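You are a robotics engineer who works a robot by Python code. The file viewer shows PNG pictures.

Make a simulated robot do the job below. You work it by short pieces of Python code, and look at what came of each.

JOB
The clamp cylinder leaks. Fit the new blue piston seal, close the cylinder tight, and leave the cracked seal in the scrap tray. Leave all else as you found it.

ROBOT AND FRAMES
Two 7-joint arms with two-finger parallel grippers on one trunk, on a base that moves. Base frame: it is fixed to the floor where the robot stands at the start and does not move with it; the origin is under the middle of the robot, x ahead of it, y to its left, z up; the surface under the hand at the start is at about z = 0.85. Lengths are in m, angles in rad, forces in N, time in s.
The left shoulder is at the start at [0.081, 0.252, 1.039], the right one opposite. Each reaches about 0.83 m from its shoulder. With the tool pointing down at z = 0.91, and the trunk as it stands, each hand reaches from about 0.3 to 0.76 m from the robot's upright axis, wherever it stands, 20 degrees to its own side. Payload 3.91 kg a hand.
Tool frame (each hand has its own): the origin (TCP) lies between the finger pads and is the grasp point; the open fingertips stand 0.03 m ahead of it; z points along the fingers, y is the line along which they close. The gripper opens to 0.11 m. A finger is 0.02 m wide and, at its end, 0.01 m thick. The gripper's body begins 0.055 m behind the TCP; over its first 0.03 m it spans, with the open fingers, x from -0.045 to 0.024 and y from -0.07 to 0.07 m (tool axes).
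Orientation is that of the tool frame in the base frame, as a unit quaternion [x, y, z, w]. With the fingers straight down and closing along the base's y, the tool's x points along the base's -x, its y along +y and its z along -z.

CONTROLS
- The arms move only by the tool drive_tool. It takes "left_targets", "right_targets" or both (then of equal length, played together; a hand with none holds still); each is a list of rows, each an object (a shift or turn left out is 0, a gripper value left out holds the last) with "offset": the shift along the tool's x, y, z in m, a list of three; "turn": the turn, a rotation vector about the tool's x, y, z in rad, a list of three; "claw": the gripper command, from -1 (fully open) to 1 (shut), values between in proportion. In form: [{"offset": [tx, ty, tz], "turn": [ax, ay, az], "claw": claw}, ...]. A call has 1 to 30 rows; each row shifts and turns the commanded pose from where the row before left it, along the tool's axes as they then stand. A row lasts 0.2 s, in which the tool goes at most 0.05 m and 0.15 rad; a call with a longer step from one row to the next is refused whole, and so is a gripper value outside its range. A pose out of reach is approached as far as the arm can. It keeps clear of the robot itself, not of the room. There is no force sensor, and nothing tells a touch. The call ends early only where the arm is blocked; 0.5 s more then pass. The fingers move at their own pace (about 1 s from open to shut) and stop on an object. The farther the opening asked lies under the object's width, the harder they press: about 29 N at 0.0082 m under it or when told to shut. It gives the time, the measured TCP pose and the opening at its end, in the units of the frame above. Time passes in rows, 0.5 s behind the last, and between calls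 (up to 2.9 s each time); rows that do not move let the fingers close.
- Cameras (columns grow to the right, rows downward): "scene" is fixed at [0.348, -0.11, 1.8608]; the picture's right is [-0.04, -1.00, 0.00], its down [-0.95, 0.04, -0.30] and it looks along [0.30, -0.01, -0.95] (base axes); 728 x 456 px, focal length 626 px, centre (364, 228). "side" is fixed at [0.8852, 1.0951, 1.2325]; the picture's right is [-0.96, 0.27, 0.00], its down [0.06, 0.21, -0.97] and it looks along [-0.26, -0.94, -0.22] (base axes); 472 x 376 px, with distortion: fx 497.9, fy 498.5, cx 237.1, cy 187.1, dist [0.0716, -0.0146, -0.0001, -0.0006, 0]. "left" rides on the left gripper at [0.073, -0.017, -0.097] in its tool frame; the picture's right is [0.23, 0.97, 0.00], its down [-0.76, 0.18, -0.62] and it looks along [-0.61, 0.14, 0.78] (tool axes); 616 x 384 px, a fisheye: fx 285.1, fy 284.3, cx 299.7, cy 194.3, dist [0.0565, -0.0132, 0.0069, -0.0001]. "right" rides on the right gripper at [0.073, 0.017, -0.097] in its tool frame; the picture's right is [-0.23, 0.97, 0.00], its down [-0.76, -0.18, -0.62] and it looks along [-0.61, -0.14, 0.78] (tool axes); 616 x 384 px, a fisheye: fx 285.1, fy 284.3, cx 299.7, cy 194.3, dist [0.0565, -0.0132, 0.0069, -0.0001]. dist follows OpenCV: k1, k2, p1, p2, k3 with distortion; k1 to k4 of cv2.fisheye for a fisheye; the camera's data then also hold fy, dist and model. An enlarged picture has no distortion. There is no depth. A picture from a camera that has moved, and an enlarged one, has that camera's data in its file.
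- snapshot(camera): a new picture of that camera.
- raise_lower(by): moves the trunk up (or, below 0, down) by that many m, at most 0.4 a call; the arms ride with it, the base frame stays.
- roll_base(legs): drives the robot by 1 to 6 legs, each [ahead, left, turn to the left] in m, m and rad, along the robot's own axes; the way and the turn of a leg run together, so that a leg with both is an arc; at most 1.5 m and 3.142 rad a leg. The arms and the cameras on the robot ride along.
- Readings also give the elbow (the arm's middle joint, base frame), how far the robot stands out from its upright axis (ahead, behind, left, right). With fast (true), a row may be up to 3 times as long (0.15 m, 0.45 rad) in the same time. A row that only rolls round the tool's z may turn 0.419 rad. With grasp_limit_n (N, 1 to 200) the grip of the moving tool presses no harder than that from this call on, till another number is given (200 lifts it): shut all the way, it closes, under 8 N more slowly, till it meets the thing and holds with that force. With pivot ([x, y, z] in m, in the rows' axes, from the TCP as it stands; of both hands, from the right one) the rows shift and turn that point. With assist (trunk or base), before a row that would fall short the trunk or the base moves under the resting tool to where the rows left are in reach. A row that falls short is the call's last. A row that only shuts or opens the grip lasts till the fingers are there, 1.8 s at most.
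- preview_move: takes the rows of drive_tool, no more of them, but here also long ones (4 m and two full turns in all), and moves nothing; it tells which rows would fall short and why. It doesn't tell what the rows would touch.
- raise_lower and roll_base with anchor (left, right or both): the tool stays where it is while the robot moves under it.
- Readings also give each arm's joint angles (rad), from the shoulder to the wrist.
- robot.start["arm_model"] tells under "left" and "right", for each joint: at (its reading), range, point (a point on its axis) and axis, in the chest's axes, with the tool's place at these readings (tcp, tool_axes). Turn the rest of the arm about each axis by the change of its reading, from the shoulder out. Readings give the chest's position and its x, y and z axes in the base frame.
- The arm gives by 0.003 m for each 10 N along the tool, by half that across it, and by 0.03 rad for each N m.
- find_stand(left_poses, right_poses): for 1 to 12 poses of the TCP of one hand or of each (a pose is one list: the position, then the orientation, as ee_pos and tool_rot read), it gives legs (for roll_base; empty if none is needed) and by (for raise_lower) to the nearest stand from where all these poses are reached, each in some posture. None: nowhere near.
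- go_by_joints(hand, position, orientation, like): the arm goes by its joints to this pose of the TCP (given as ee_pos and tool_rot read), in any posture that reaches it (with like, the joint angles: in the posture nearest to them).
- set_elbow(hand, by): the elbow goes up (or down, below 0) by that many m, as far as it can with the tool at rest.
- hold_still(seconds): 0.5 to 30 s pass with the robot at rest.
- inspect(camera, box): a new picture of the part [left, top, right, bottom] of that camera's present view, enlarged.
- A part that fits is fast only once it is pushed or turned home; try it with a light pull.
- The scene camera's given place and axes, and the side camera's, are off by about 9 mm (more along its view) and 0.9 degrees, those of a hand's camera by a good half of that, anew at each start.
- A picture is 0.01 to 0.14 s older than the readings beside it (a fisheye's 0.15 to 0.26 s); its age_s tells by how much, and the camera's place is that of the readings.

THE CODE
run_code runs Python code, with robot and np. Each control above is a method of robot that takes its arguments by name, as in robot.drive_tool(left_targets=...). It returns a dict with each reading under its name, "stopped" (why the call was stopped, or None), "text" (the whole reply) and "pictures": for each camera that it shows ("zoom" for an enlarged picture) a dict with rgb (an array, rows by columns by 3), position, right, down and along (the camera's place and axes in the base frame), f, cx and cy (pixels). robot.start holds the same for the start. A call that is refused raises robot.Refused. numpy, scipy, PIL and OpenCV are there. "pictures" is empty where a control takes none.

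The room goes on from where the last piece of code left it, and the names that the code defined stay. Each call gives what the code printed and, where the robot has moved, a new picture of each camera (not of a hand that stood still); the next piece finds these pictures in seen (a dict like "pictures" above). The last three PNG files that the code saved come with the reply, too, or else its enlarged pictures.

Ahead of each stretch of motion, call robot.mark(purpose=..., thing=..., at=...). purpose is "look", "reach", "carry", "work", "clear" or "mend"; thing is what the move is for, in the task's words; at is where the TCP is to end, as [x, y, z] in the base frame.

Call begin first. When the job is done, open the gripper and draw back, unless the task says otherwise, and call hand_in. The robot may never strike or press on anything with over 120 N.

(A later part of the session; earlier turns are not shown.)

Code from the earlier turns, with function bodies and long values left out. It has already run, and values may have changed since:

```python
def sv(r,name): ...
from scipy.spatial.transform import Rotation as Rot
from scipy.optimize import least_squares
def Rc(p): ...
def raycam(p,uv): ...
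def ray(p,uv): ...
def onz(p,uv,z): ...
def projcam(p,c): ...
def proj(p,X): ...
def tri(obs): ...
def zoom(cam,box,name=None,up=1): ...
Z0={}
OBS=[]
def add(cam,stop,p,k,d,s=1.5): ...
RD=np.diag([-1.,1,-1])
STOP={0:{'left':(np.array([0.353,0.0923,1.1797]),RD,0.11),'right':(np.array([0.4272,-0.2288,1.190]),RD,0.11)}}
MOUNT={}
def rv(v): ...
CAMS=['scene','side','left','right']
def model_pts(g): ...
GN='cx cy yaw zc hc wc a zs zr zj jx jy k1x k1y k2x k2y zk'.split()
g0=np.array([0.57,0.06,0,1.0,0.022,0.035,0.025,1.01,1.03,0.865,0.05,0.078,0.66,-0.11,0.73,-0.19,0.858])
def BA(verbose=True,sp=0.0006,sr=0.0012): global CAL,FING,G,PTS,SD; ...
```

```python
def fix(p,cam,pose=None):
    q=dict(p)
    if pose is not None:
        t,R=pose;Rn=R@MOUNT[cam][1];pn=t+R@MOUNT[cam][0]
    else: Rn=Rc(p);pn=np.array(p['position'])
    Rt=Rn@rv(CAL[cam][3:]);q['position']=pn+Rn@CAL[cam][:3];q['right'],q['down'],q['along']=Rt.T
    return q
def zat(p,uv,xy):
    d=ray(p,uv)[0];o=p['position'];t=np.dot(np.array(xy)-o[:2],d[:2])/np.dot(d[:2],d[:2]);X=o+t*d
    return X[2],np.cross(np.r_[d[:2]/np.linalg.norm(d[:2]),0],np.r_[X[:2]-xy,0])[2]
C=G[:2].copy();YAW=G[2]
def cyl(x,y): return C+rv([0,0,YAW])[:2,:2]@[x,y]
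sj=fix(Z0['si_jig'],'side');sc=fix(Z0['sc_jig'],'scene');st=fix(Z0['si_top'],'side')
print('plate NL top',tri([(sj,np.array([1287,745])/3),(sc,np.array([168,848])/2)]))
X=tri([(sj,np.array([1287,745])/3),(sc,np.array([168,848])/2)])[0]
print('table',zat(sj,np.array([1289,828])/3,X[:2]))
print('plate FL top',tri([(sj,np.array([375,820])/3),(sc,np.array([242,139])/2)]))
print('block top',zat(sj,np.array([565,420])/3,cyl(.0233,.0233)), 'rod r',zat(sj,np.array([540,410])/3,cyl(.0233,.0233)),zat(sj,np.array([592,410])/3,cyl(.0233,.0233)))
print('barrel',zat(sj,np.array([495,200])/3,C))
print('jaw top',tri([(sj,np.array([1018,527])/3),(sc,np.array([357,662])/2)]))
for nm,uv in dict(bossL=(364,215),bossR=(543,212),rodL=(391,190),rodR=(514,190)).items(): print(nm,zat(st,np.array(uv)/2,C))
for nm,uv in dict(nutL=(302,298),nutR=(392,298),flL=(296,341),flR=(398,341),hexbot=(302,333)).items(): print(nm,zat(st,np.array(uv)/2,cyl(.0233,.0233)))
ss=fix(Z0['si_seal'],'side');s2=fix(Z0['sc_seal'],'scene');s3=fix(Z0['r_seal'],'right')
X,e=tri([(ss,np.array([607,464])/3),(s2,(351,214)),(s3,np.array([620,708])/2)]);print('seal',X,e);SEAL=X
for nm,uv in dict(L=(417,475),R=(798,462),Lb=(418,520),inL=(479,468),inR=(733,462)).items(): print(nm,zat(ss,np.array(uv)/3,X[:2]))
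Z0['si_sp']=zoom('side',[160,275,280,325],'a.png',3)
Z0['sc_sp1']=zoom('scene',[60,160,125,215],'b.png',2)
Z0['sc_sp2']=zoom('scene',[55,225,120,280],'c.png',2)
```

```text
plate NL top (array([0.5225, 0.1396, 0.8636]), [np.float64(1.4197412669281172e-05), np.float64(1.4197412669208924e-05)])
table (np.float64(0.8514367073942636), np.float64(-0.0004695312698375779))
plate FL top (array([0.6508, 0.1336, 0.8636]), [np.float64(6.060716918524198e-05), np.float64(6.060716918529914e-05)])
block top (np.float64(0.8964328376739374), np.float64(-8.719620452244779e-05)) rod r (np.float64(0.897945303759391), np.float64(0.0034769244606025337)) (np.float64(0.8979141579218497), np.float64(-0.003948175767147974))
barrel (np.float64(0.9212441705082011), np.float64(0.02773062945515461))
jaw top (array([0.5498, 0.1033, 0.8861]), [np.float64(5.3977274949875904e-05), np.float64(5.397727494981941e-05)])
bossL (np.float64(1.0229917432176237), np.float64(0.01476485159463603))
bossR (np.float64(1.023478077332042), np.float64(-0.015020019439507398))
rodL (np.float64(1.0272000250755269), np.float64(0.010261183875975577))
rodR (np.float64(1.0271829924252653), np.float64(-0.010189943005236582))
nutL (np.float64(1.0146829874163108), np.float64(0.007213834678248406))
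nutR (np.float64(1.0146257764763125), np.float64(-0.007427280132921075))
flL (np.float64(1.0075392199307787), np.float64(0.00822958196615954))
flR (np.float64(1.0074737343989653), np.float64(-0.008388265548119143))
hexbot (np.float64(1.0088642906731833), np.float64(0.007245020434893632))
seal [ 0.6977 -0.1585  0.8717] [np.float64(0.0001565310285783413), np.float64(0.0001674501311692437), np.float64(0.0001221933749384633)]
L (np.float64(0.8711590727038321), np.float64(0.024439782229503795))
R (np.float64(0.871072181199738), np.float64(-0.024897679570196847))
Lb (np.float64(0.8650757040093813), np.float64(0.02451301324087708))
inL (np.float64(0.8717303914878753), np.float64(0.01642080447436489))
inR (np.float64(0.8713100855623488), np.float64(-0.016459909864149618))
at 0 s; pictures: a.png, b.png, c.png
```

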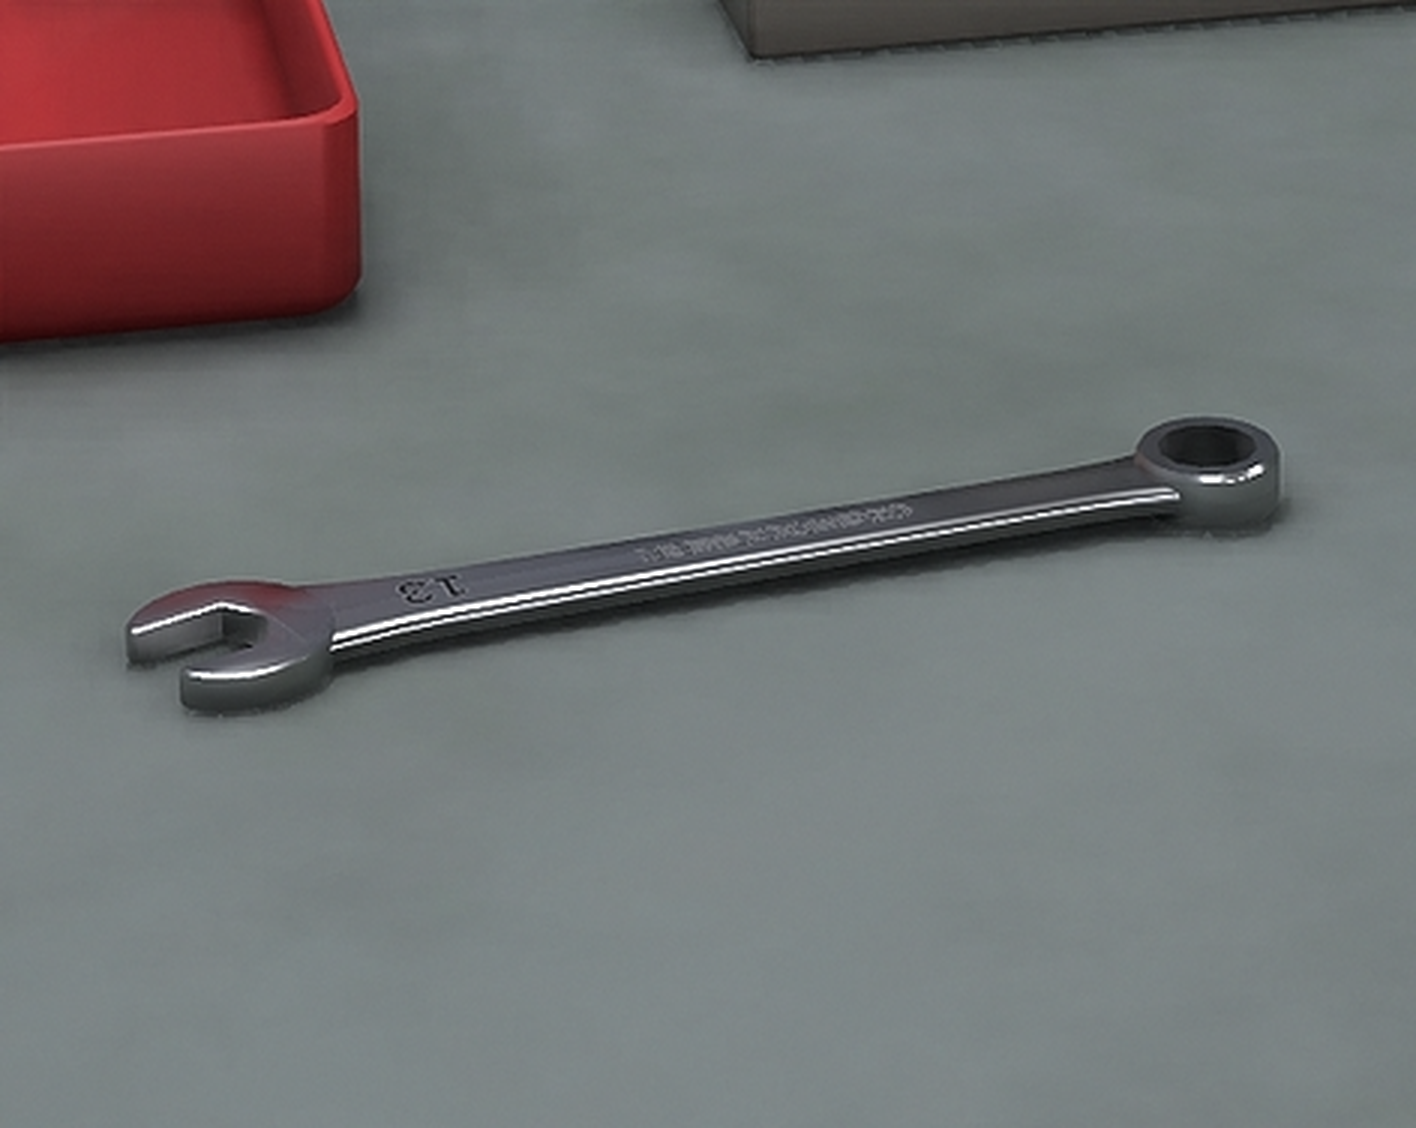

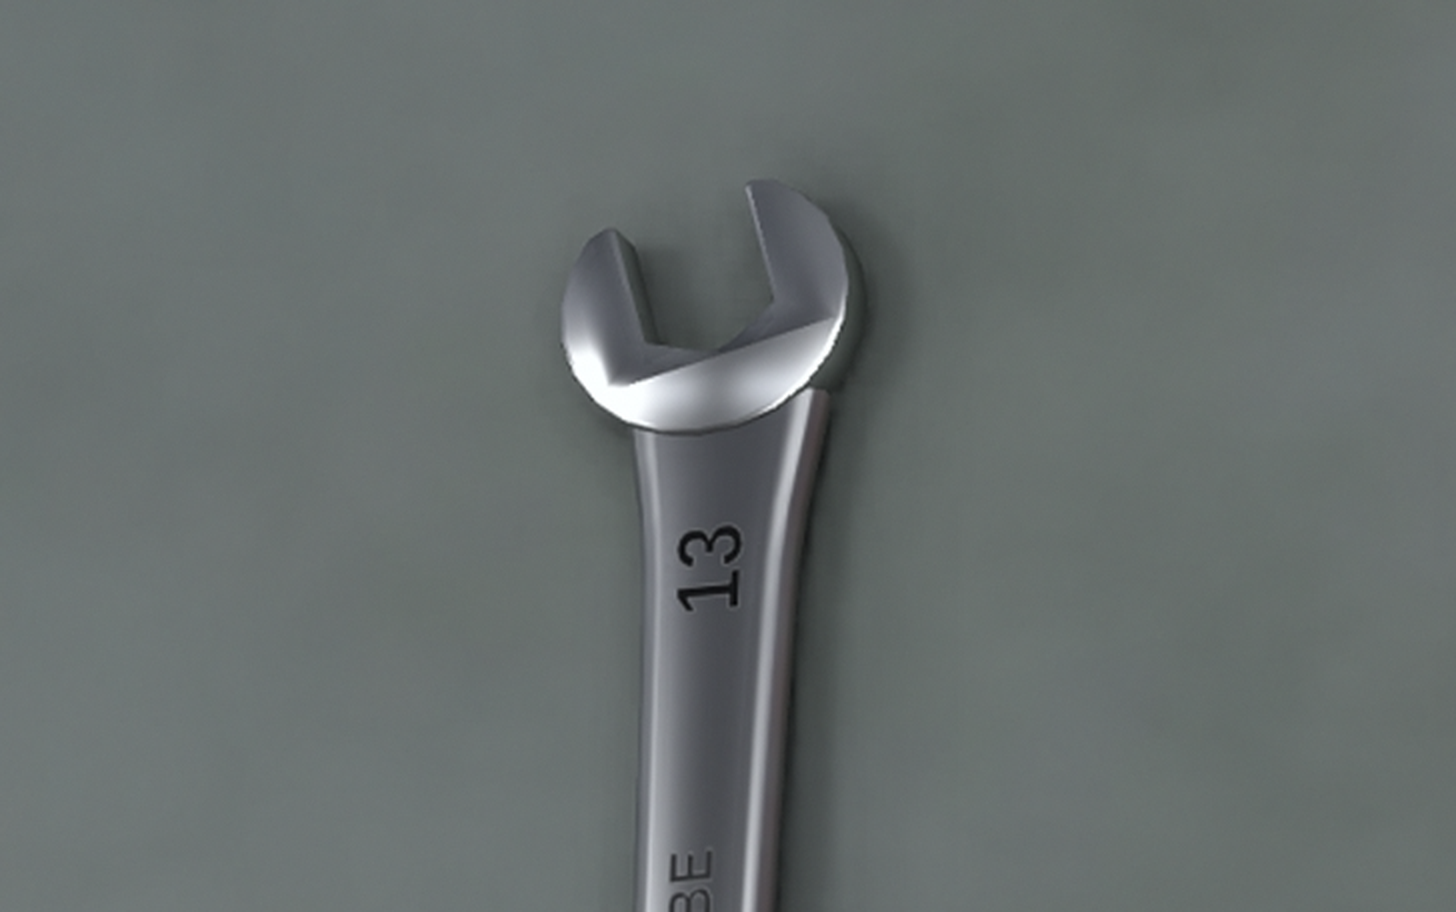

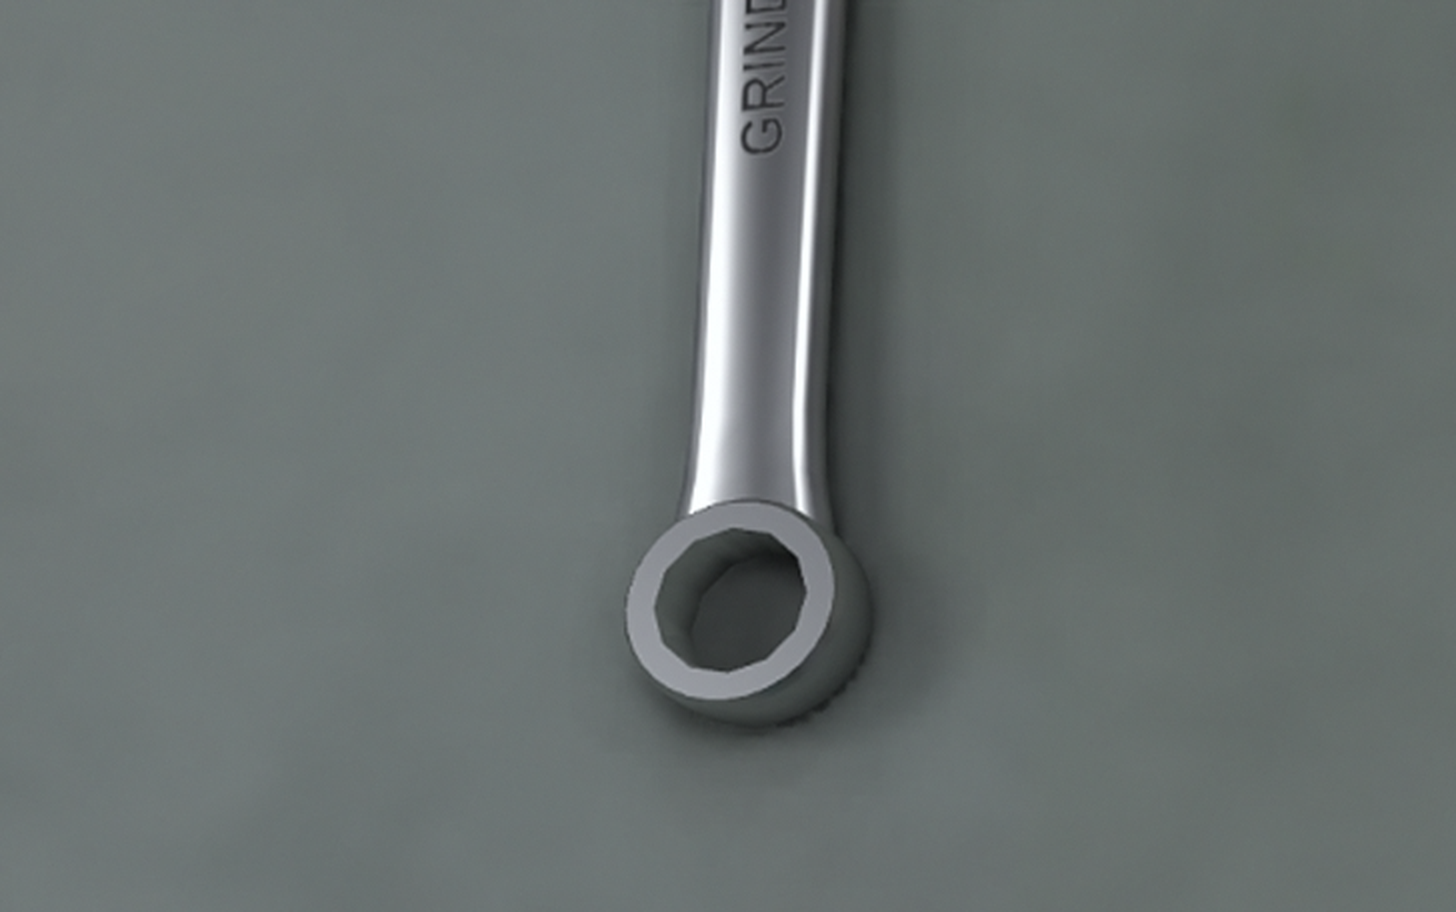

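```python
a=fix(Z0['sc_sp1'],'scene');b=fix(Z0['sc_sp2'],'scene');s=fix(Z0['si_sp'],'side')
print('ring top',tri([(b,np.array([730,600])/2),(s,np.array([1207,446])/3)]))
print('jaw tip R',tri([(a,np.array([748,183])/2),(s,np.array([131,628])/3)]))
print('jaw tip L',tri([(a,np.array([612,229])/2),(s,np.array([186,673])/3)]))
print('jaw root R',tri([(a,np.array([774,301])/2),(s,np.array([224,611])/3)]))
zt=0.8578
J={n:onz(a,np.array(uv)/2,zt) for n,uv in dict(tipR=(748,183),tipL=(612,229),rootR=(774,301),rootL=(641,343),V=(717,351),oL=(562,320),oR=(848,280),hL=(638,800),hR=(781,800),hL2=(636,430),hR2=(828,392)).items()}
for k,v in J.items(): print(k,v)
dR=J['tipR']-J['rootR'];dL=J['tipL']-J['rootL'];print(np.degrees(np.arctan2(dR[1],dR[0])),np.degrees(np.arctan2(dL[1],dL[0])),np.linalg.norm(J['rootR']-J['rootL']),np.linalg.norm(J['tipR']-J['tipL']),np.linalg.norm(dR))
zr=0.8603
V=np.array([onz(b,np.array(uv)/2,zr) for uv in [(734,528),(771,534),(797,557),(806,592),(797,630),(767,660),(728,672),(690,666),(663,642),(654,608),(665,571),(695,541)]])
c=V.mean(0);print(c,np.linalg.norm(V-c,axis=1),np.degrees(np.arctan2(V[:,1]-c[1],V[:,0]-c[0])))
print([np.linalg.norm(onz(b,np.array(uv)/2,zr)-c) for uv in [(626,610),(834,595),(725,700)]])
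for uv in [(708,50),(845,50),(701,300),(830,300)]: print(onz(b,np.array(uv)/2,0.8555))
print('handle',tri([(b,np.array([762,135])/2),(s,np.array([897,511])/3)]),tri([(a,np.array([710,545])/2),(s,np.array([418,590])/3)]))
print('bottoms',zat(s,np.array([1280,500])/3,c[:2]),zat(s,np.array([1280,455])/3,c[:2]),zat(s,np.array([186,708])/3,J['tipL'][:2]))
p=fix(robot.start['pictures']['scene'],'scene')
print('tray',[onz(p,uv,0.885) for uv in [(160,128),(258,129),(254,195),(151,193)]])
print('sheet',[onz(p,uv,0.851) for uv in [(300,176),(545,179)]])
print('edge',[onz(p,uv,0.851) for uv in [(70,376),(400,384),(640,12),(672,370)]])
ps=fix(robot.start['pictures']['side'],'side')
print('sheet top',tri([(p,(288,5)),(ps,(82,128))]), tri([(p,(586,8)),(ps,(90,113))]))
```

```text
ring top (array([0.6292, 0.3282, 0.8598]), [np.float64(0.00014712481749165794), np.float64(0.00014712481749154272)])
jaw tip R (array([0.7913, 0.3373, 0.8565]), [np.float64(0.0001173114204657697), np.float64(0.00011731142046581543)])
jaw tip L (array([0.7861, 0.3512, 0.8558]), [np.float64(0.0006519747044023481), np.float64(0.0006519747044021371)])
jaw root R (array([0.7779, 0.3336, 0.8556]), [np.float64(0.00047384463611842395), np.float64(0.00047384463611853774)])
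tipR [0.7908 0.3367 0.8578]
tipL [0.7859 0.3502 0.8578]
rootR [0.7775 0.3325 0.8578]
rootL [0.7731 0.3457 0.8578]
V [0.772  0.3378 0.8578]
oL [0.7758 0.3542 0.8578]
oR [0.7796 0.3251 0.8578]
hL [0.7227 0.3404 0.8578]
hR [0.7223 0.3259 0.8578]
hL2 [0.7634 0.3452 0.8578]
hR2 [0.7671 0.3259 0.8578]
17.201876628498706 19.02220710412645 0.013924010768338132 0.014368298145155904 0.013975532937921075
[0.6292 0.3279 0.8603] [0.0074 0.0074 0.0074 0.0074 0.0076 0.0076 0.0074 0.0074 0.0074 0.0075 0.0075 0.0074] [   3.8001  -25.8225  -54.9264  -84.9973 -115.1172 -145.5494 -175.5851  154.0429  123.8375   94.9003   65.3081   34.3252]
[np.float64(0.010233026509850552), np.float64(0.010152101127200063), np.float64(0.010229455494874343)]
[0.6883 0.3388 0.8555]
[0.6879 0.325  0.8555]
[0.6618 0.3365 0.8555]
[0.6615 0.3236 0.8555]
handle (array([0.6782, 0.3316, 0.8572]), [np.float64(0.00031783351422464914), np.float64(0.0003178335142247456)]) (array([0.7505, 0.3367, 0.8567]), [np.float64(0.0004135039827405955), np.float64(0.0004135039827405613)])
bottoms (np.float64(0.8512293275027969), np.float64(-0.011208548750136375)) (np.float64(0.8584796317684767), np.float64(-0.01112818622069532)) (np.float64(0.8497811712740234), np.float64(-0.0004073328524789467))
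tray [array([0.8565, 0.2195, 0.885 ]), array([0.8507, 0.0514, 0.885 ]), array([0.7294, 0.0546, 0.885 ]), array([0.737 , 0.2253, 0.885 ])]
sheet [array([ 0.7762, -0.0181,  0.851 ]), array([ 0.7607, -0.4424,  0.851 ])]
edge [array([0.4463, 0.3388, 0.851 ]), array([ 0.4215, -0.1763,  0.851 ]), array([ 1.0992, -0.663 ,  0.851 ]), array([ 0.4324, -0.605 ,  0.851 ])]
sheet top (array([ 0.9232, -0.0249,  1.1157]), [np.float64(0.0008449499047995581), np.float64(0.0008449499047993121)]) (array([ 0.9107, -0.4441,  1.1138]), [np.float64(0.0005498017230804406), np.float64(0.000549801723080379)])
at 0 s; pictures: none, as the robot has not moved
```

```python
def toolcam(p,h): return fix(p,h,(np.zeros(3),np.eye(3)))
def onplane(p,uv,n,d):
    r=ray(p,uv)[0];o=p['position'];n=np.array(n,float);return o+r*(d-o@n)/(r@n)
p=toolcam(Z0['l_f1'],'left')
for uv in [(893,312),(815,291),(770,277),(730,273),(690,280),(650,298),(520,435),(455,525),(395,538),(277,531),(130,665),(0,812)]: print(uv,onplane(p,np.array(uv)/2,[1,0,0],0.0097))
p=toolcam(Z0['l_f2'],'left')
for uv in [(379,266),(445,276),(500,283),(560,323),(680,490),(745,603),(900,678)]: print(uv,onplane(p,np.array(uv)/2,[1,0,0],0.0097))
r=robot.preview_move(left_targets=[dict(offset=[-0.32,0.24,0.30],turn=[0,0,-0.07])]);print(r['text']);print(r.keys())
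import inspect as _i
print([m for m in dir(robot) if not m.startswith('_')])
```

```text
(893, 312) [ 0.0097 -0.056   0.03  ]
(815, 291) [ 0.0097 -0.0597  0.0304]
(770, 277) [ 0.0097 -0.0619  0.0309]
(730, 273) [ 0.0097 -0.0635  0.0304]
(690, 280) [ 0.0097 -0.0648  0.0288]
(650, 298) [ 0.0097 -0.0656  0.0262]
(520, 435) [ 0.0097 -0.0656  0.0118]
(455, 525) [ 0.0097 -0.065   0.0039]
(395, 538) [ 0.0097 -0.0665  0.0021]
(277, 531) [ 0.0097 -0.0702  0.001 ]
(130, 665) [ 0.0097 -0.0704 -0.0094]
(0, 812) [ 0.0097 -0.0698 -0.0188]
(379, 266) [0.0097 0.0561 0.0301]
(445, 276) [0.0097 0.06   0.0306]
(500, 283) [0.0097 0.0633 0.0311]
(560, 323) [0.0097 0.0654 0.0281]
(680, 490) [0.0097 0.0656 0.0136]
(745, 603) [0.0097 0.0648 0.0047]
(900, 678) [0.0097 0.0706 0.0011]
every row is in reach
dict_keys(['stopped', 'text', 'every row is in reach', 'pictures'])
['Refused', 'start']
at 0 s; pictures: scene, side
```

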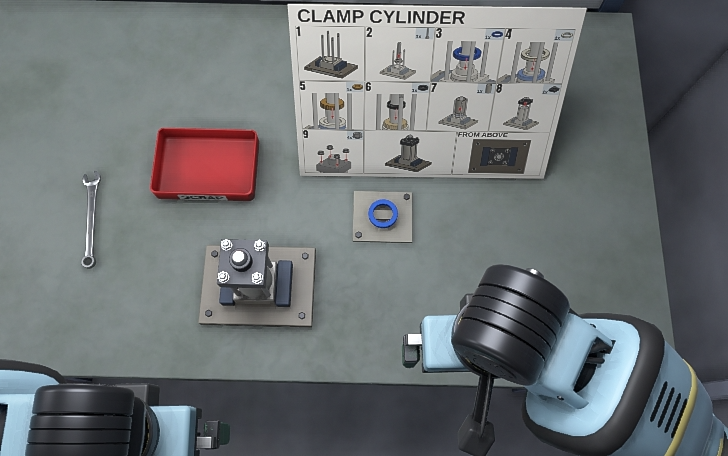

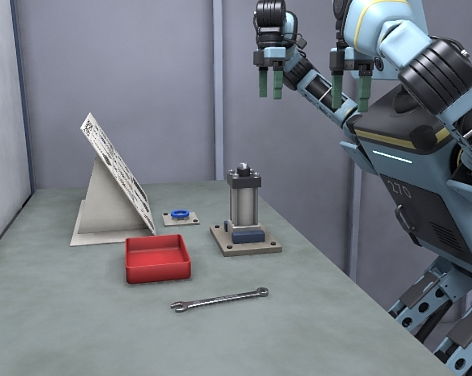

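```python
AM=robot.start['arm_model']
LAST=dict(robot.start)
def chest(r=None):
    r=r or LAST
    return np.array(r['chest position']),np.array(r['chest axes']).T
def fk(h,q,ch=None,full=False):
    m=AM[h];R=np.eye(3);t=np.zeros(3);pts=[];axs=[]
    for i in range(7):
        a=np.array(m['axis'][i]);a=a/np.linalg.norm(a);p=np.array(m['point'][i])
        pts.append(R@p+t);axs.append(R@a)
        Ri=rv(a*(q[i]-m['at'][i]));t=t+R@(p-Ri@p);R=R@Ri
    cp,cR=ch or chest()
    P=cp+cR@(R@np.array(m['tcp'])+t);RR=cR@R@np.array(m['tool_axes']).T
    if full: return P,RR,[cp+cR@p for p in pts],[cR@a for a in axs]
    return P,RR
def ik(h,P,R,q0,ch=None,n=60,center=0.0):
    q=np.array(q0,float);rg=np.array(AM[h]['range']);mid=rg.mean(1);hw=(rg[:,1]-rg[:,0])/2
    for _ in range(n):
        p,r,pts,axs=fk(h,q,ch,True)
        e=np.r_[P-p,Rot.from_matrix(R@r.T).as_rotvec()]
        Jm=np.array([np.r_[np.cross(a,p-o),a] for a,o in zip(axs,pts)]).T
        W=np.ones(7)
        for k in range(3):
            Jw=Jm*W;Ji=Jw.T@np.linalg.inv(Jw@Jw.T+1e-5*np.eye(6));dq=Ji@e
            z=-center*((q-mid)/hw)**5*W;dq+=z-Ji@(Jw@z)
            bad=((q>=rg[:,1]-1e-6)&(dq>0))|((q<=rg[:,0]+1e-6)&(dq<0))
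            if not bad.any(): break
            W[bad]=0
        dq*=min(1,0.3/(np.abs(dq).max()+1e-9));q=np.clip(q+dq,rg[:,0],rg[:,1])
        if np.linalg.norm(e)<1e-5 and center==0: break
    return q,np.linalg.norm(e)
def Rdown(psi,tilt=0): return rv([0,0,np.radians(psi)])@RD@rv([0,np.radians(tilt),0])
def u(deg): return np.array([np.cos(np.radians(deg)),np.sin(np.radians(deg))])
NUT={n:PTS['s'+n][:2].copy() for n in ['FL','NL','NR','FR']};print(NUT)
print(fk('left',LAST['left_joint angles']))
q=LAST['left_joint angles']
q,e=ik('left',np.array([.675,.331,.882]),Rdown(4),q,center=.05);print('sp',q,e)
for n,ps in dict(FL=[-78,-138,-78],NL=[-78,-18],NR=[-18,42],FR=[42,102,130]).items():
    for s in ps:
        q,e=ik('left',np.r_[NUT[n]-.105*u(s),1.04],Rdown(s),q,center=.05);print(n,s,q,round(e,4),fk('left',q,full=True)[2][3])
q=LAST['right_joint angles']
for n in NUT:
    for z in [1.04,1.17]:
        q,e=ik('right',np.r_[NUT[n],z],Rdown(0),q,center=.05);print(n,z,q,round(e,4),fk('right',q,full=True)[2][3])
```

```text
{'FL': array([0.6067, 0.0693]), 'NL': array([0.5602, 0.0715]), 'NR': array([0.5579, 0.0251]), 'FR': array([0.6044, 0.0228])}
(array([0.3538, 0.0929, 1.1783]), array([[-1.    , -0.0023,  0.0001],
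       [-0.0023,  1.    ,  0.0002],
       [-0.0001,  0.0003, -1.    ]]))
sp [ 2.2073  0.5709 -1.5559  0.9161 -1.563   1.6296 -2.7259] 1.7976822222371553e-06
FL -78 [ 2.2376  0.4838 -1.1197  1.8787 -1.3466  2.0071 -3.002 ] 0.158 [0.3856 0.3831 1.0762]
FL -138 [ 2.2765  0.0673 -0.823   2.3494 -0.9064  2.0071 -3.002 ] 0.4872 [0.4092 0.2526 1.0984]
FL -78 [ 2.2376  0.4838 -1.1197  1.8787 -1.3466  2.0071 -3.002 ] 0.158 [0.3856 0.3831 1.0762]
NL -78 [ 2.2475  0.5261 -1.1138  1.9216 -1.3115  2.0071 -3.002 ] 0.1184 [0.3794 0.396  1.0789]
NL -18 [ 2.5272  0.5042 -1.448   1.7775 -1.1835  1.789  -2.1191] 0.0 [0.3643 0.3869 1.1525]
NR -18 [ 2.552   0.3786 -1.4772  1.7085 -1.1689  1.7483 -2.0721] 0.0 [0.3751 0.3474 1.1643]
NR 42 [ 2.5896  0.0642 -1.5506  1.3717 -1.1549  1.6982 -1.0696] 0.0 [0.3835 0.2435 1.179 ]
FR 42 [ 2.5676 -0.0039 -1.5782  1.1468 -1.1902  1.7279 -1.2289] 0.0 [0.3856 0.2208 1.171 ]
FR 102 [ 2.4782 -0.4014 -1.4406  0.2367 -1.498   1.8505 -0.6806] 0.0267 [0.3589 0.0947 1.1351]
FR 130 [ 2.532  -0.2417 -1.7173  0.4703 -1.1632  1.7681 -0.1466] 0.0618 [0.3762 0.1436 1.1501]
FL 1.04 [ 2.5058 -0.4014 -1.565   0.248   1.7813 -1.847   0.6796] 0.0029 [ 0.3574 -0.0941  1.1393]
FL 1.17 [ 2.7137 -0.2511 -1.477   0.4723  1.8842 -1.9679  0.8207] 0.0668 [ 0.3465 -0.1402  1.2072]
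NL 1.04 [ 2.5054 -0.1597 -1.5014  0.8355  1.8225 -1.807   1.0371] 0.0 [ 0.3842 -0.1693  1.1509]
NL 1.17 [ 2.7791 -0.4014 -1.8139  0.2328  2.1947 -2.0071  0.7044] 0.0189 [ 0.3245 -0.0949  1.2045]
NR 1.04 [ 2.5372  0.0086 -1.5677  1.0485  1.9008 -1.7622  1.0723] 0.0 [ 0.3898 -0.2247  1.1621]
NR 1.17 [ 2.7706 -0.2508 -1.6645  0.4134  2.0578 -2.0071  0.7452] 0.0 [ 0.3397 -0.1403  1.2175]
FR 1.04 [ 2.5027 -0.1213 -1.5567  0.7007  1.818  -1.8121  0.8543] 0.0 [ 0.3878 -0.1818  1.1495]
FR 1.17 [ 2.7247 -0.3699 -1.5129  0.1007  1.8024 -2.0071  0.5472] 0.0684 [ 0.3321 -0.1035  1.2009]
at 0 s; pictures: none, as the robot has not moved
```

```python
def Rtilt(al,th): return Rdown(al+180,th)
print(Rtilt(60,55))
def margins(h,poses,ch,q0):
    q=np.array(q0);out=[];rg=np.array(AM[h]['range'])
    for nm,P,R in poses:
        q,e=ik(h,np.array(P),R,q,ch,n=80,center=.08)
        m=np.minimum(q-rg[:,0],rg[:,1]-q);out.append(f"{nm}:{'X' if e>2e-3 else ''}{m.min():.2f}(j{m.argmin()+1})")
    return ' '.join(out)
Lp=[('sp',[.675,.331,.882],Rdown(4))]+[(n+str(s),np.r_[NUT[n]-.105*u(s),1.04],Rdown(s)) for n,s in [('NL',-18),('NL',42),('NR',42),('NR',102),('FR',102),('FR',162),('FL',162),('FL',222)]]+[('rod',np.r_[C,1.17],Rdown(90)),('pisH',[.58,-.14,1.17],Rdown(90)),('pis',[.58,-.14,.99],Rdown(90)),('bar',[.53,.25,.95],Rdown(90))]
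Rp=[(n,np.r_[NUT[n],1.04],Rdown(-50)) for n in NUT]+[('park',[.48,.08,.882],Rdown(-50))]+[(nm,np.array(P)-0.03*Rtilt(al,55)[:,2],Rtilt(al,55)) for nm,P,al in [('ring',[.58,-.14,.87],50),('ringH',[.58,-.14,1.01],50),('pk',[.58,-.41,.86],25),('seal',[.698,-.158,.87],75),('trayH',[.78,.1,.95],70)]]
cp,cR=chest()
for dx,dz,pit in [(0.1,0,.587),(0.05,.12,.4),(.1,.12,.4),(.1,.2,.3),(.14,.2,.3),(.14,.12,.4)]:
    ch=(cp+[dx,0,dz],rv([0,pit,0]));print(dx,dz);print('  L',margins('left',Lp,ch,LAST['left_joint angles']));print('  R',margins('right',Rp,ch,LAST['right_joint angles']))
def pq(P,R): return [float(x) for x in np.r_[P,Rot.from_matrix(R).as_quat()]]
r=robot.find_stand(left_poses=[pq(P,R) for _,P,R in Lp[:12]],right_poses=[pq(P,R) for _,P,R in Rp]);print(r['text'])
```

```text
[[ 0.2868  0.866   0.4096]
 [ 0.4967 -0.5     0.7094]
 [ 0.8192  0.     -0.5736]]
0.1 0
  L sp:0.38(j6) NL-18:0.25(j6) NL42:0.32(j6) NR42:0.33(j6) NR102:0.30(j6) FR102:0.27(j6) FR162:0.23(j6) FL162:0.24(j6) FL222:0.25(j6) rod:0.07(j6) pisH:X0.00(j2) pis:0.18(j2) bar:0.29(j6)
  R FL:0.25(j6) NL:0.28(j6) NR:0.29(j6) FR:0.26(j6) park:0.37(j7) ring:0.11(j4) ringH:X0.00(j6) pk:0.22(j7) seal:0.58(j7) trayH:0.31(j7)
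0.05 0.12
  L sp:0.44(j7) NL-18:0.40(j4) NL42:0.52(j6) NR42:0.52(j2) NR102:0.35(j2) FR102:0.26(j2) FR162:0.23(j2) FL162:0.40(j6) FL222:0.43(j6) rod:0.31(j6) pisH:0.03(j2) pis:0.14(j2) bar:0.51(j6)
  R FL:0.34(j2) NL:0.40(j2) NR:0.46(j6) FR:0.42(j6) park:0.41(j2) ring:0.42(j4) ringH:0.16(j7) pk:0.56(j4) seal:0.62(j6) trayH:0.32(j2)
0.1 0.12
  L sp:0.58(j7) NL-18:0.23(j4) NL42:0.51(j4) NR42:0.52(j2) NR102:0.40(j2) FR102:0.35(j2) FR162:0.42(j2) FL162:0.45(j6) FL222:0.45(j6) rod:0.33(j6) pisH:0.15(j2) pis:0.20(j2) bar:0.33(j4)
  R FL:0.41(j2) NL:0.43(j2) NR:0.50(j6) FR:0.46(j6) park:0.36(j7) ring:0.25(j4) ringH:0.08(j7) pk:0.43(j4) seal:0.65(j6) trayH:0.37(j2)
0.1 0.2
  L sp:0.55(j7) NL-18:0.21(j4) NL42:0.49(j4) NR42:0.50(j2) NR102:0.40(j2) FR102:0.35(j2) FR162:0.44(j2) FL162:0.54(j6) FL222:0.55(j6) rod:0.45(j6) pisH:0.19(j2) pis:0.20(j2) bar:0.38(j4)
  R FL:0.41(j2) NL:0.43(j2) NR:0.55(j6) FR:0.53(j6) park:0.42(j2) ring:0.43(j4) ringH:0.16(j4) pk:0.60(j4) seal:0.70(j6) trayH:0.36(j2)
0.14 0.2
  L sp:0.65(j7) NL-18:0.08(j4) NL42:0.37(j4) NR42:0.48(j2) NR102:0.41(j2) FR102:0.39(j2) FR162:0.51(j2) FL162:0.56(j6) FL222:0.56(j6) rod:0.47(j6) pisH:0.22(j2) pis:0.22(j2) bar:0.24(j4)
  R FL:0.43(j2) NL:0.44(j2) NR:0.47(j7) FR:0.55(j6) park:0.38(j7) ring:0.32(j4) ringH:0.03(j4) pk:0.52(j4) seal:0.72(j6) trayH:0.36(j2)
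0.14 0.12
  L sp:0.60(j6) NL-18:0.11(j4) NL42:0.40(j4) NR42:0.50(j2) NR102:0.42(j2) FR102:0.39(j2) FR162:0.47(j6) FL162:0.47(j6) FL222:0.46(j6) rod:0.34(j6) pisH:0.20(j2) pis:0.23(j2) bar:0.18(j4)
  R FL:0.44(j2) NL:0.44(j2) NR:0.52(j7) FR:0.49(j6) park:0.24(j7) ring:0.13(j4) ringH:X0.00(j4) pk:0.34(j4) seal:0.68(j6) trayH:0.36(j2)
legs: [[0.225, 0.075, 0.0], [0.0, 0.0, -0.262]]
by: 0.2
at 0 s; pictures: scene, side
```

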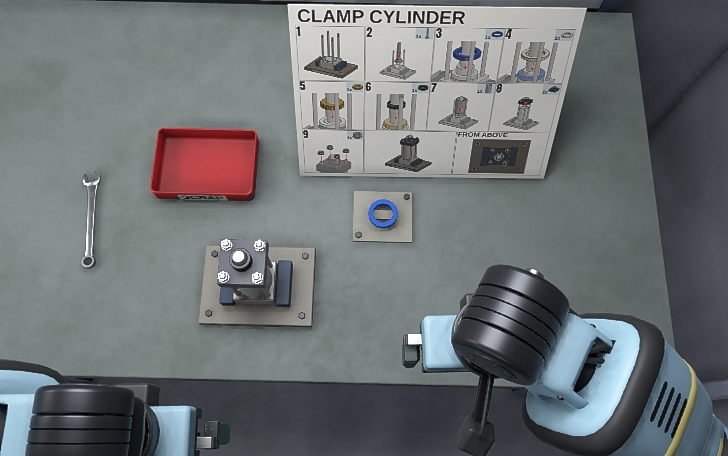

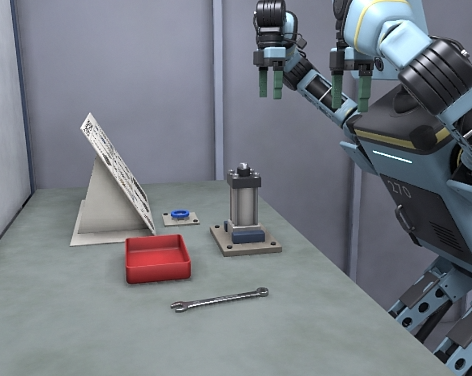

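```python
robot.mark(purpose='reach',thing='spanner',at=[0.675,0.331,0.882])
r=robot.raise_lower(by=0.17,anchor='both');print(r['text'])
LAST=r
```

```text
time_s: 3.2
left_ee_pos: [0.355, 0.0929, 1.1781]
left_tool_rot: [-0.001, 1.0, -0.001, -0.001]
left_opening: 0.1101
left_joint angles: [2.229, 0.534, -1.461, 2.04, -1.164, 1.684, -1.593]
left_elbow: [0.3194, 0.3976, 1.3194]
right_ee_pos: [0.428, -0.2273, 1.1894]
right_tool_rot: [0.0, 1.0, 0.0, -0.001]
right_opening: 0.11
right_joint angles: [2.492, 0.819, -1.847, 1.89, 2.019, -1.621, 1.025]
right_elbow: [0.2448, -0.4747, 1.3519]
trunk travel left (down, up): [-0.47, 0.044]
robot x, y, heading: [0.0012, 0.0025, 0.0]
stands out: [0.478, 0.28, 0.459, 0.548]
chest position: [0.0175, -0.0003, 1.2189]
chest axes: [[0.9539, 0.0, -0.3], [0.0, 1.0, 0.0], [0.3, 0.0, 0.9539]]
at 3 s; pictures: scene, side
```

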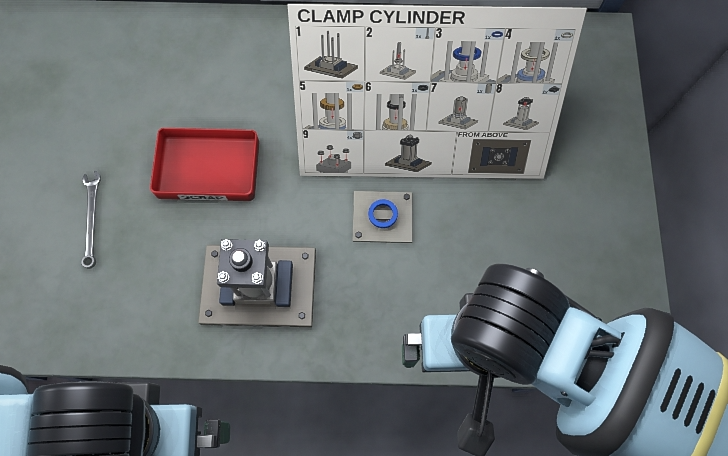

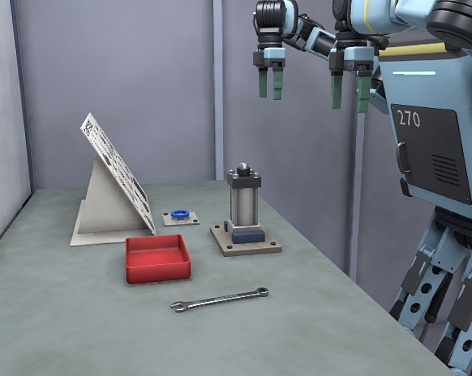

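```python
r=robot.roll_base(legs=[[0.135,0,0]]);print(r['text'])
LAST=r
```

```text
time_s: 5.1
left_ee_pos: [0.486, 0.091, 1.1789]
left_tool_rot: [0.001, 1.0, -0.001, 0.0]
left_opening: 0.1101
left_joint angles: [2.231, 0.534, -1.461, 2.04, -1.162, 1.684, -1.593]
left_elbow: [0.4513, 0.3953, 1.3193]
right_ee_pos: [0.5578, -0.2288, 1.1898]
right_tool_rot: [0.001, 1.0, 0.0, 0.002]
right_opening: 0.11
right_joint angles: [2.492, 0.819, -1.845, 1.89, 2.019, -1.623, 1.025]
right_elbow: [0.3739, -0.4755, 1.3483]
trunk travel left (down, up): [-0.469, 0.046]
robot x, y, heading: [0.1314, -0.0008, -0.009]
stands out: [0.477, 0.28, 0.459, 0.548]
chest position: [0.1508, -0.0006, 1.2186]
chest axes: [[0.9542, -0.0032, -0.299], [0.0033, 1.0, 0.0], [0.299, -0.001, 0.9542]]
at 5 s; pictures: scene, right, left, side
```

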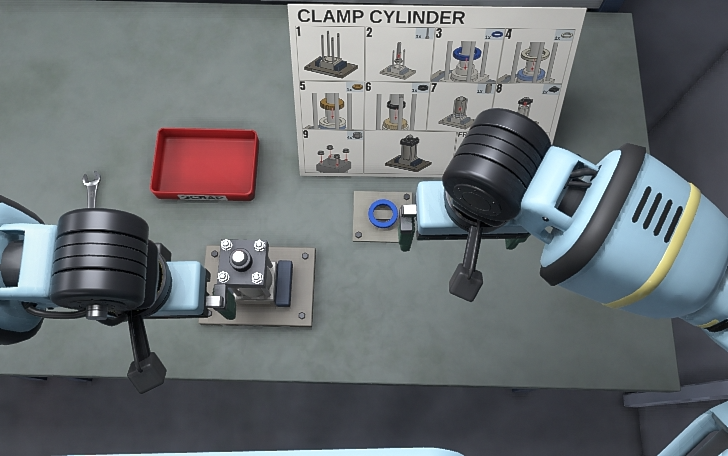

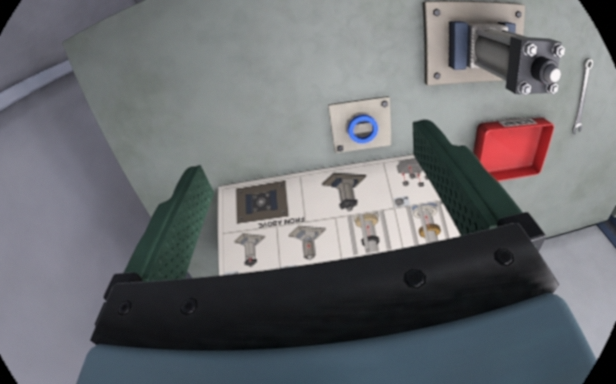

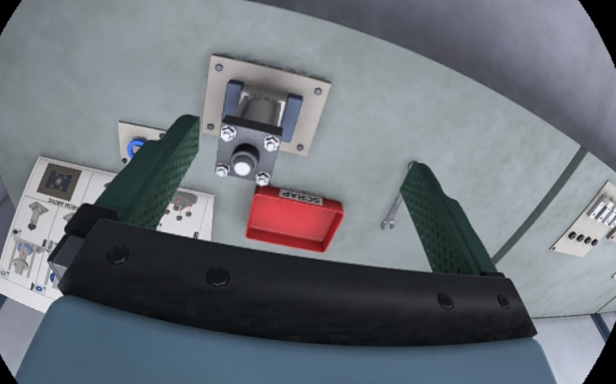

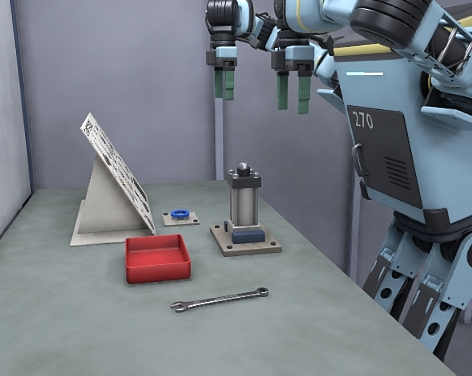

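```python
def rpose(r,h): return np.array(r[h+'_ee_pos']),Rot.from_quat(r[h+'_tool_rot']).as_matrix()
def campose(p,h):
    R=Rc(p)@MOUNT[h][1].T;return np.array(p['position'])-R@MOUNT[h][0],R
def rvec(R,R0=RD): return Rot.from_matrix(R@R0.T).as_rotvec()
Z1={}
Z1['l']=zoom('left',[198,50,338,190],'a.png',2)
Z1['r']=zoom('right',[420,0,570,110],'b.png',2)
Z1['rs']=zoom('right',[325,90,400,160],'c.png',2)
for h,p in [('left',Z1['l']),('right',Z1['r'])]:
    for t,R in [rpose(LAST,h),campose(p,h),campose(seen[h],h),fk(h,LAST[h+'_joint angles'])]: print(h,t,rvec(R))
print(LAST['left_tool_rot'],LAST['left_joint angles'])
```

```text
left [0.486  0.091  1.1789] [-0.002  0.    -0.002]
left [0.4865 0.0907 1.1788] [-0.0016 -0.0014 -0.0025]
left [0.4865 0.0907 1.1788] [-0.0016 -0.0014 -0.0025]
left [0.4864 0.0908 1.1776] [-0.0003  0.0007 -0.0016]
right [ 0.5578 -0.2288  1.1898] [ 0.    -0.004 -0.002]
right [ 0.558  -0.2288  1.19  ] [-0.0012  0.0011 -0.0042]
right [ 0.558  -0.2288  1.19  ] [-0.0012  0.0011 -0.0042]
right [ 0.5586 -0.2298  1.1891] [-0.     -0.0015 -0.0037]
[0.001, 1.0, -0.001, 0.0] [2.231, 0.534, -1.461, 2.04, -1.162, 1.684, -1.593]
at 5 s; pictures: a.png, b.png, c.png
```

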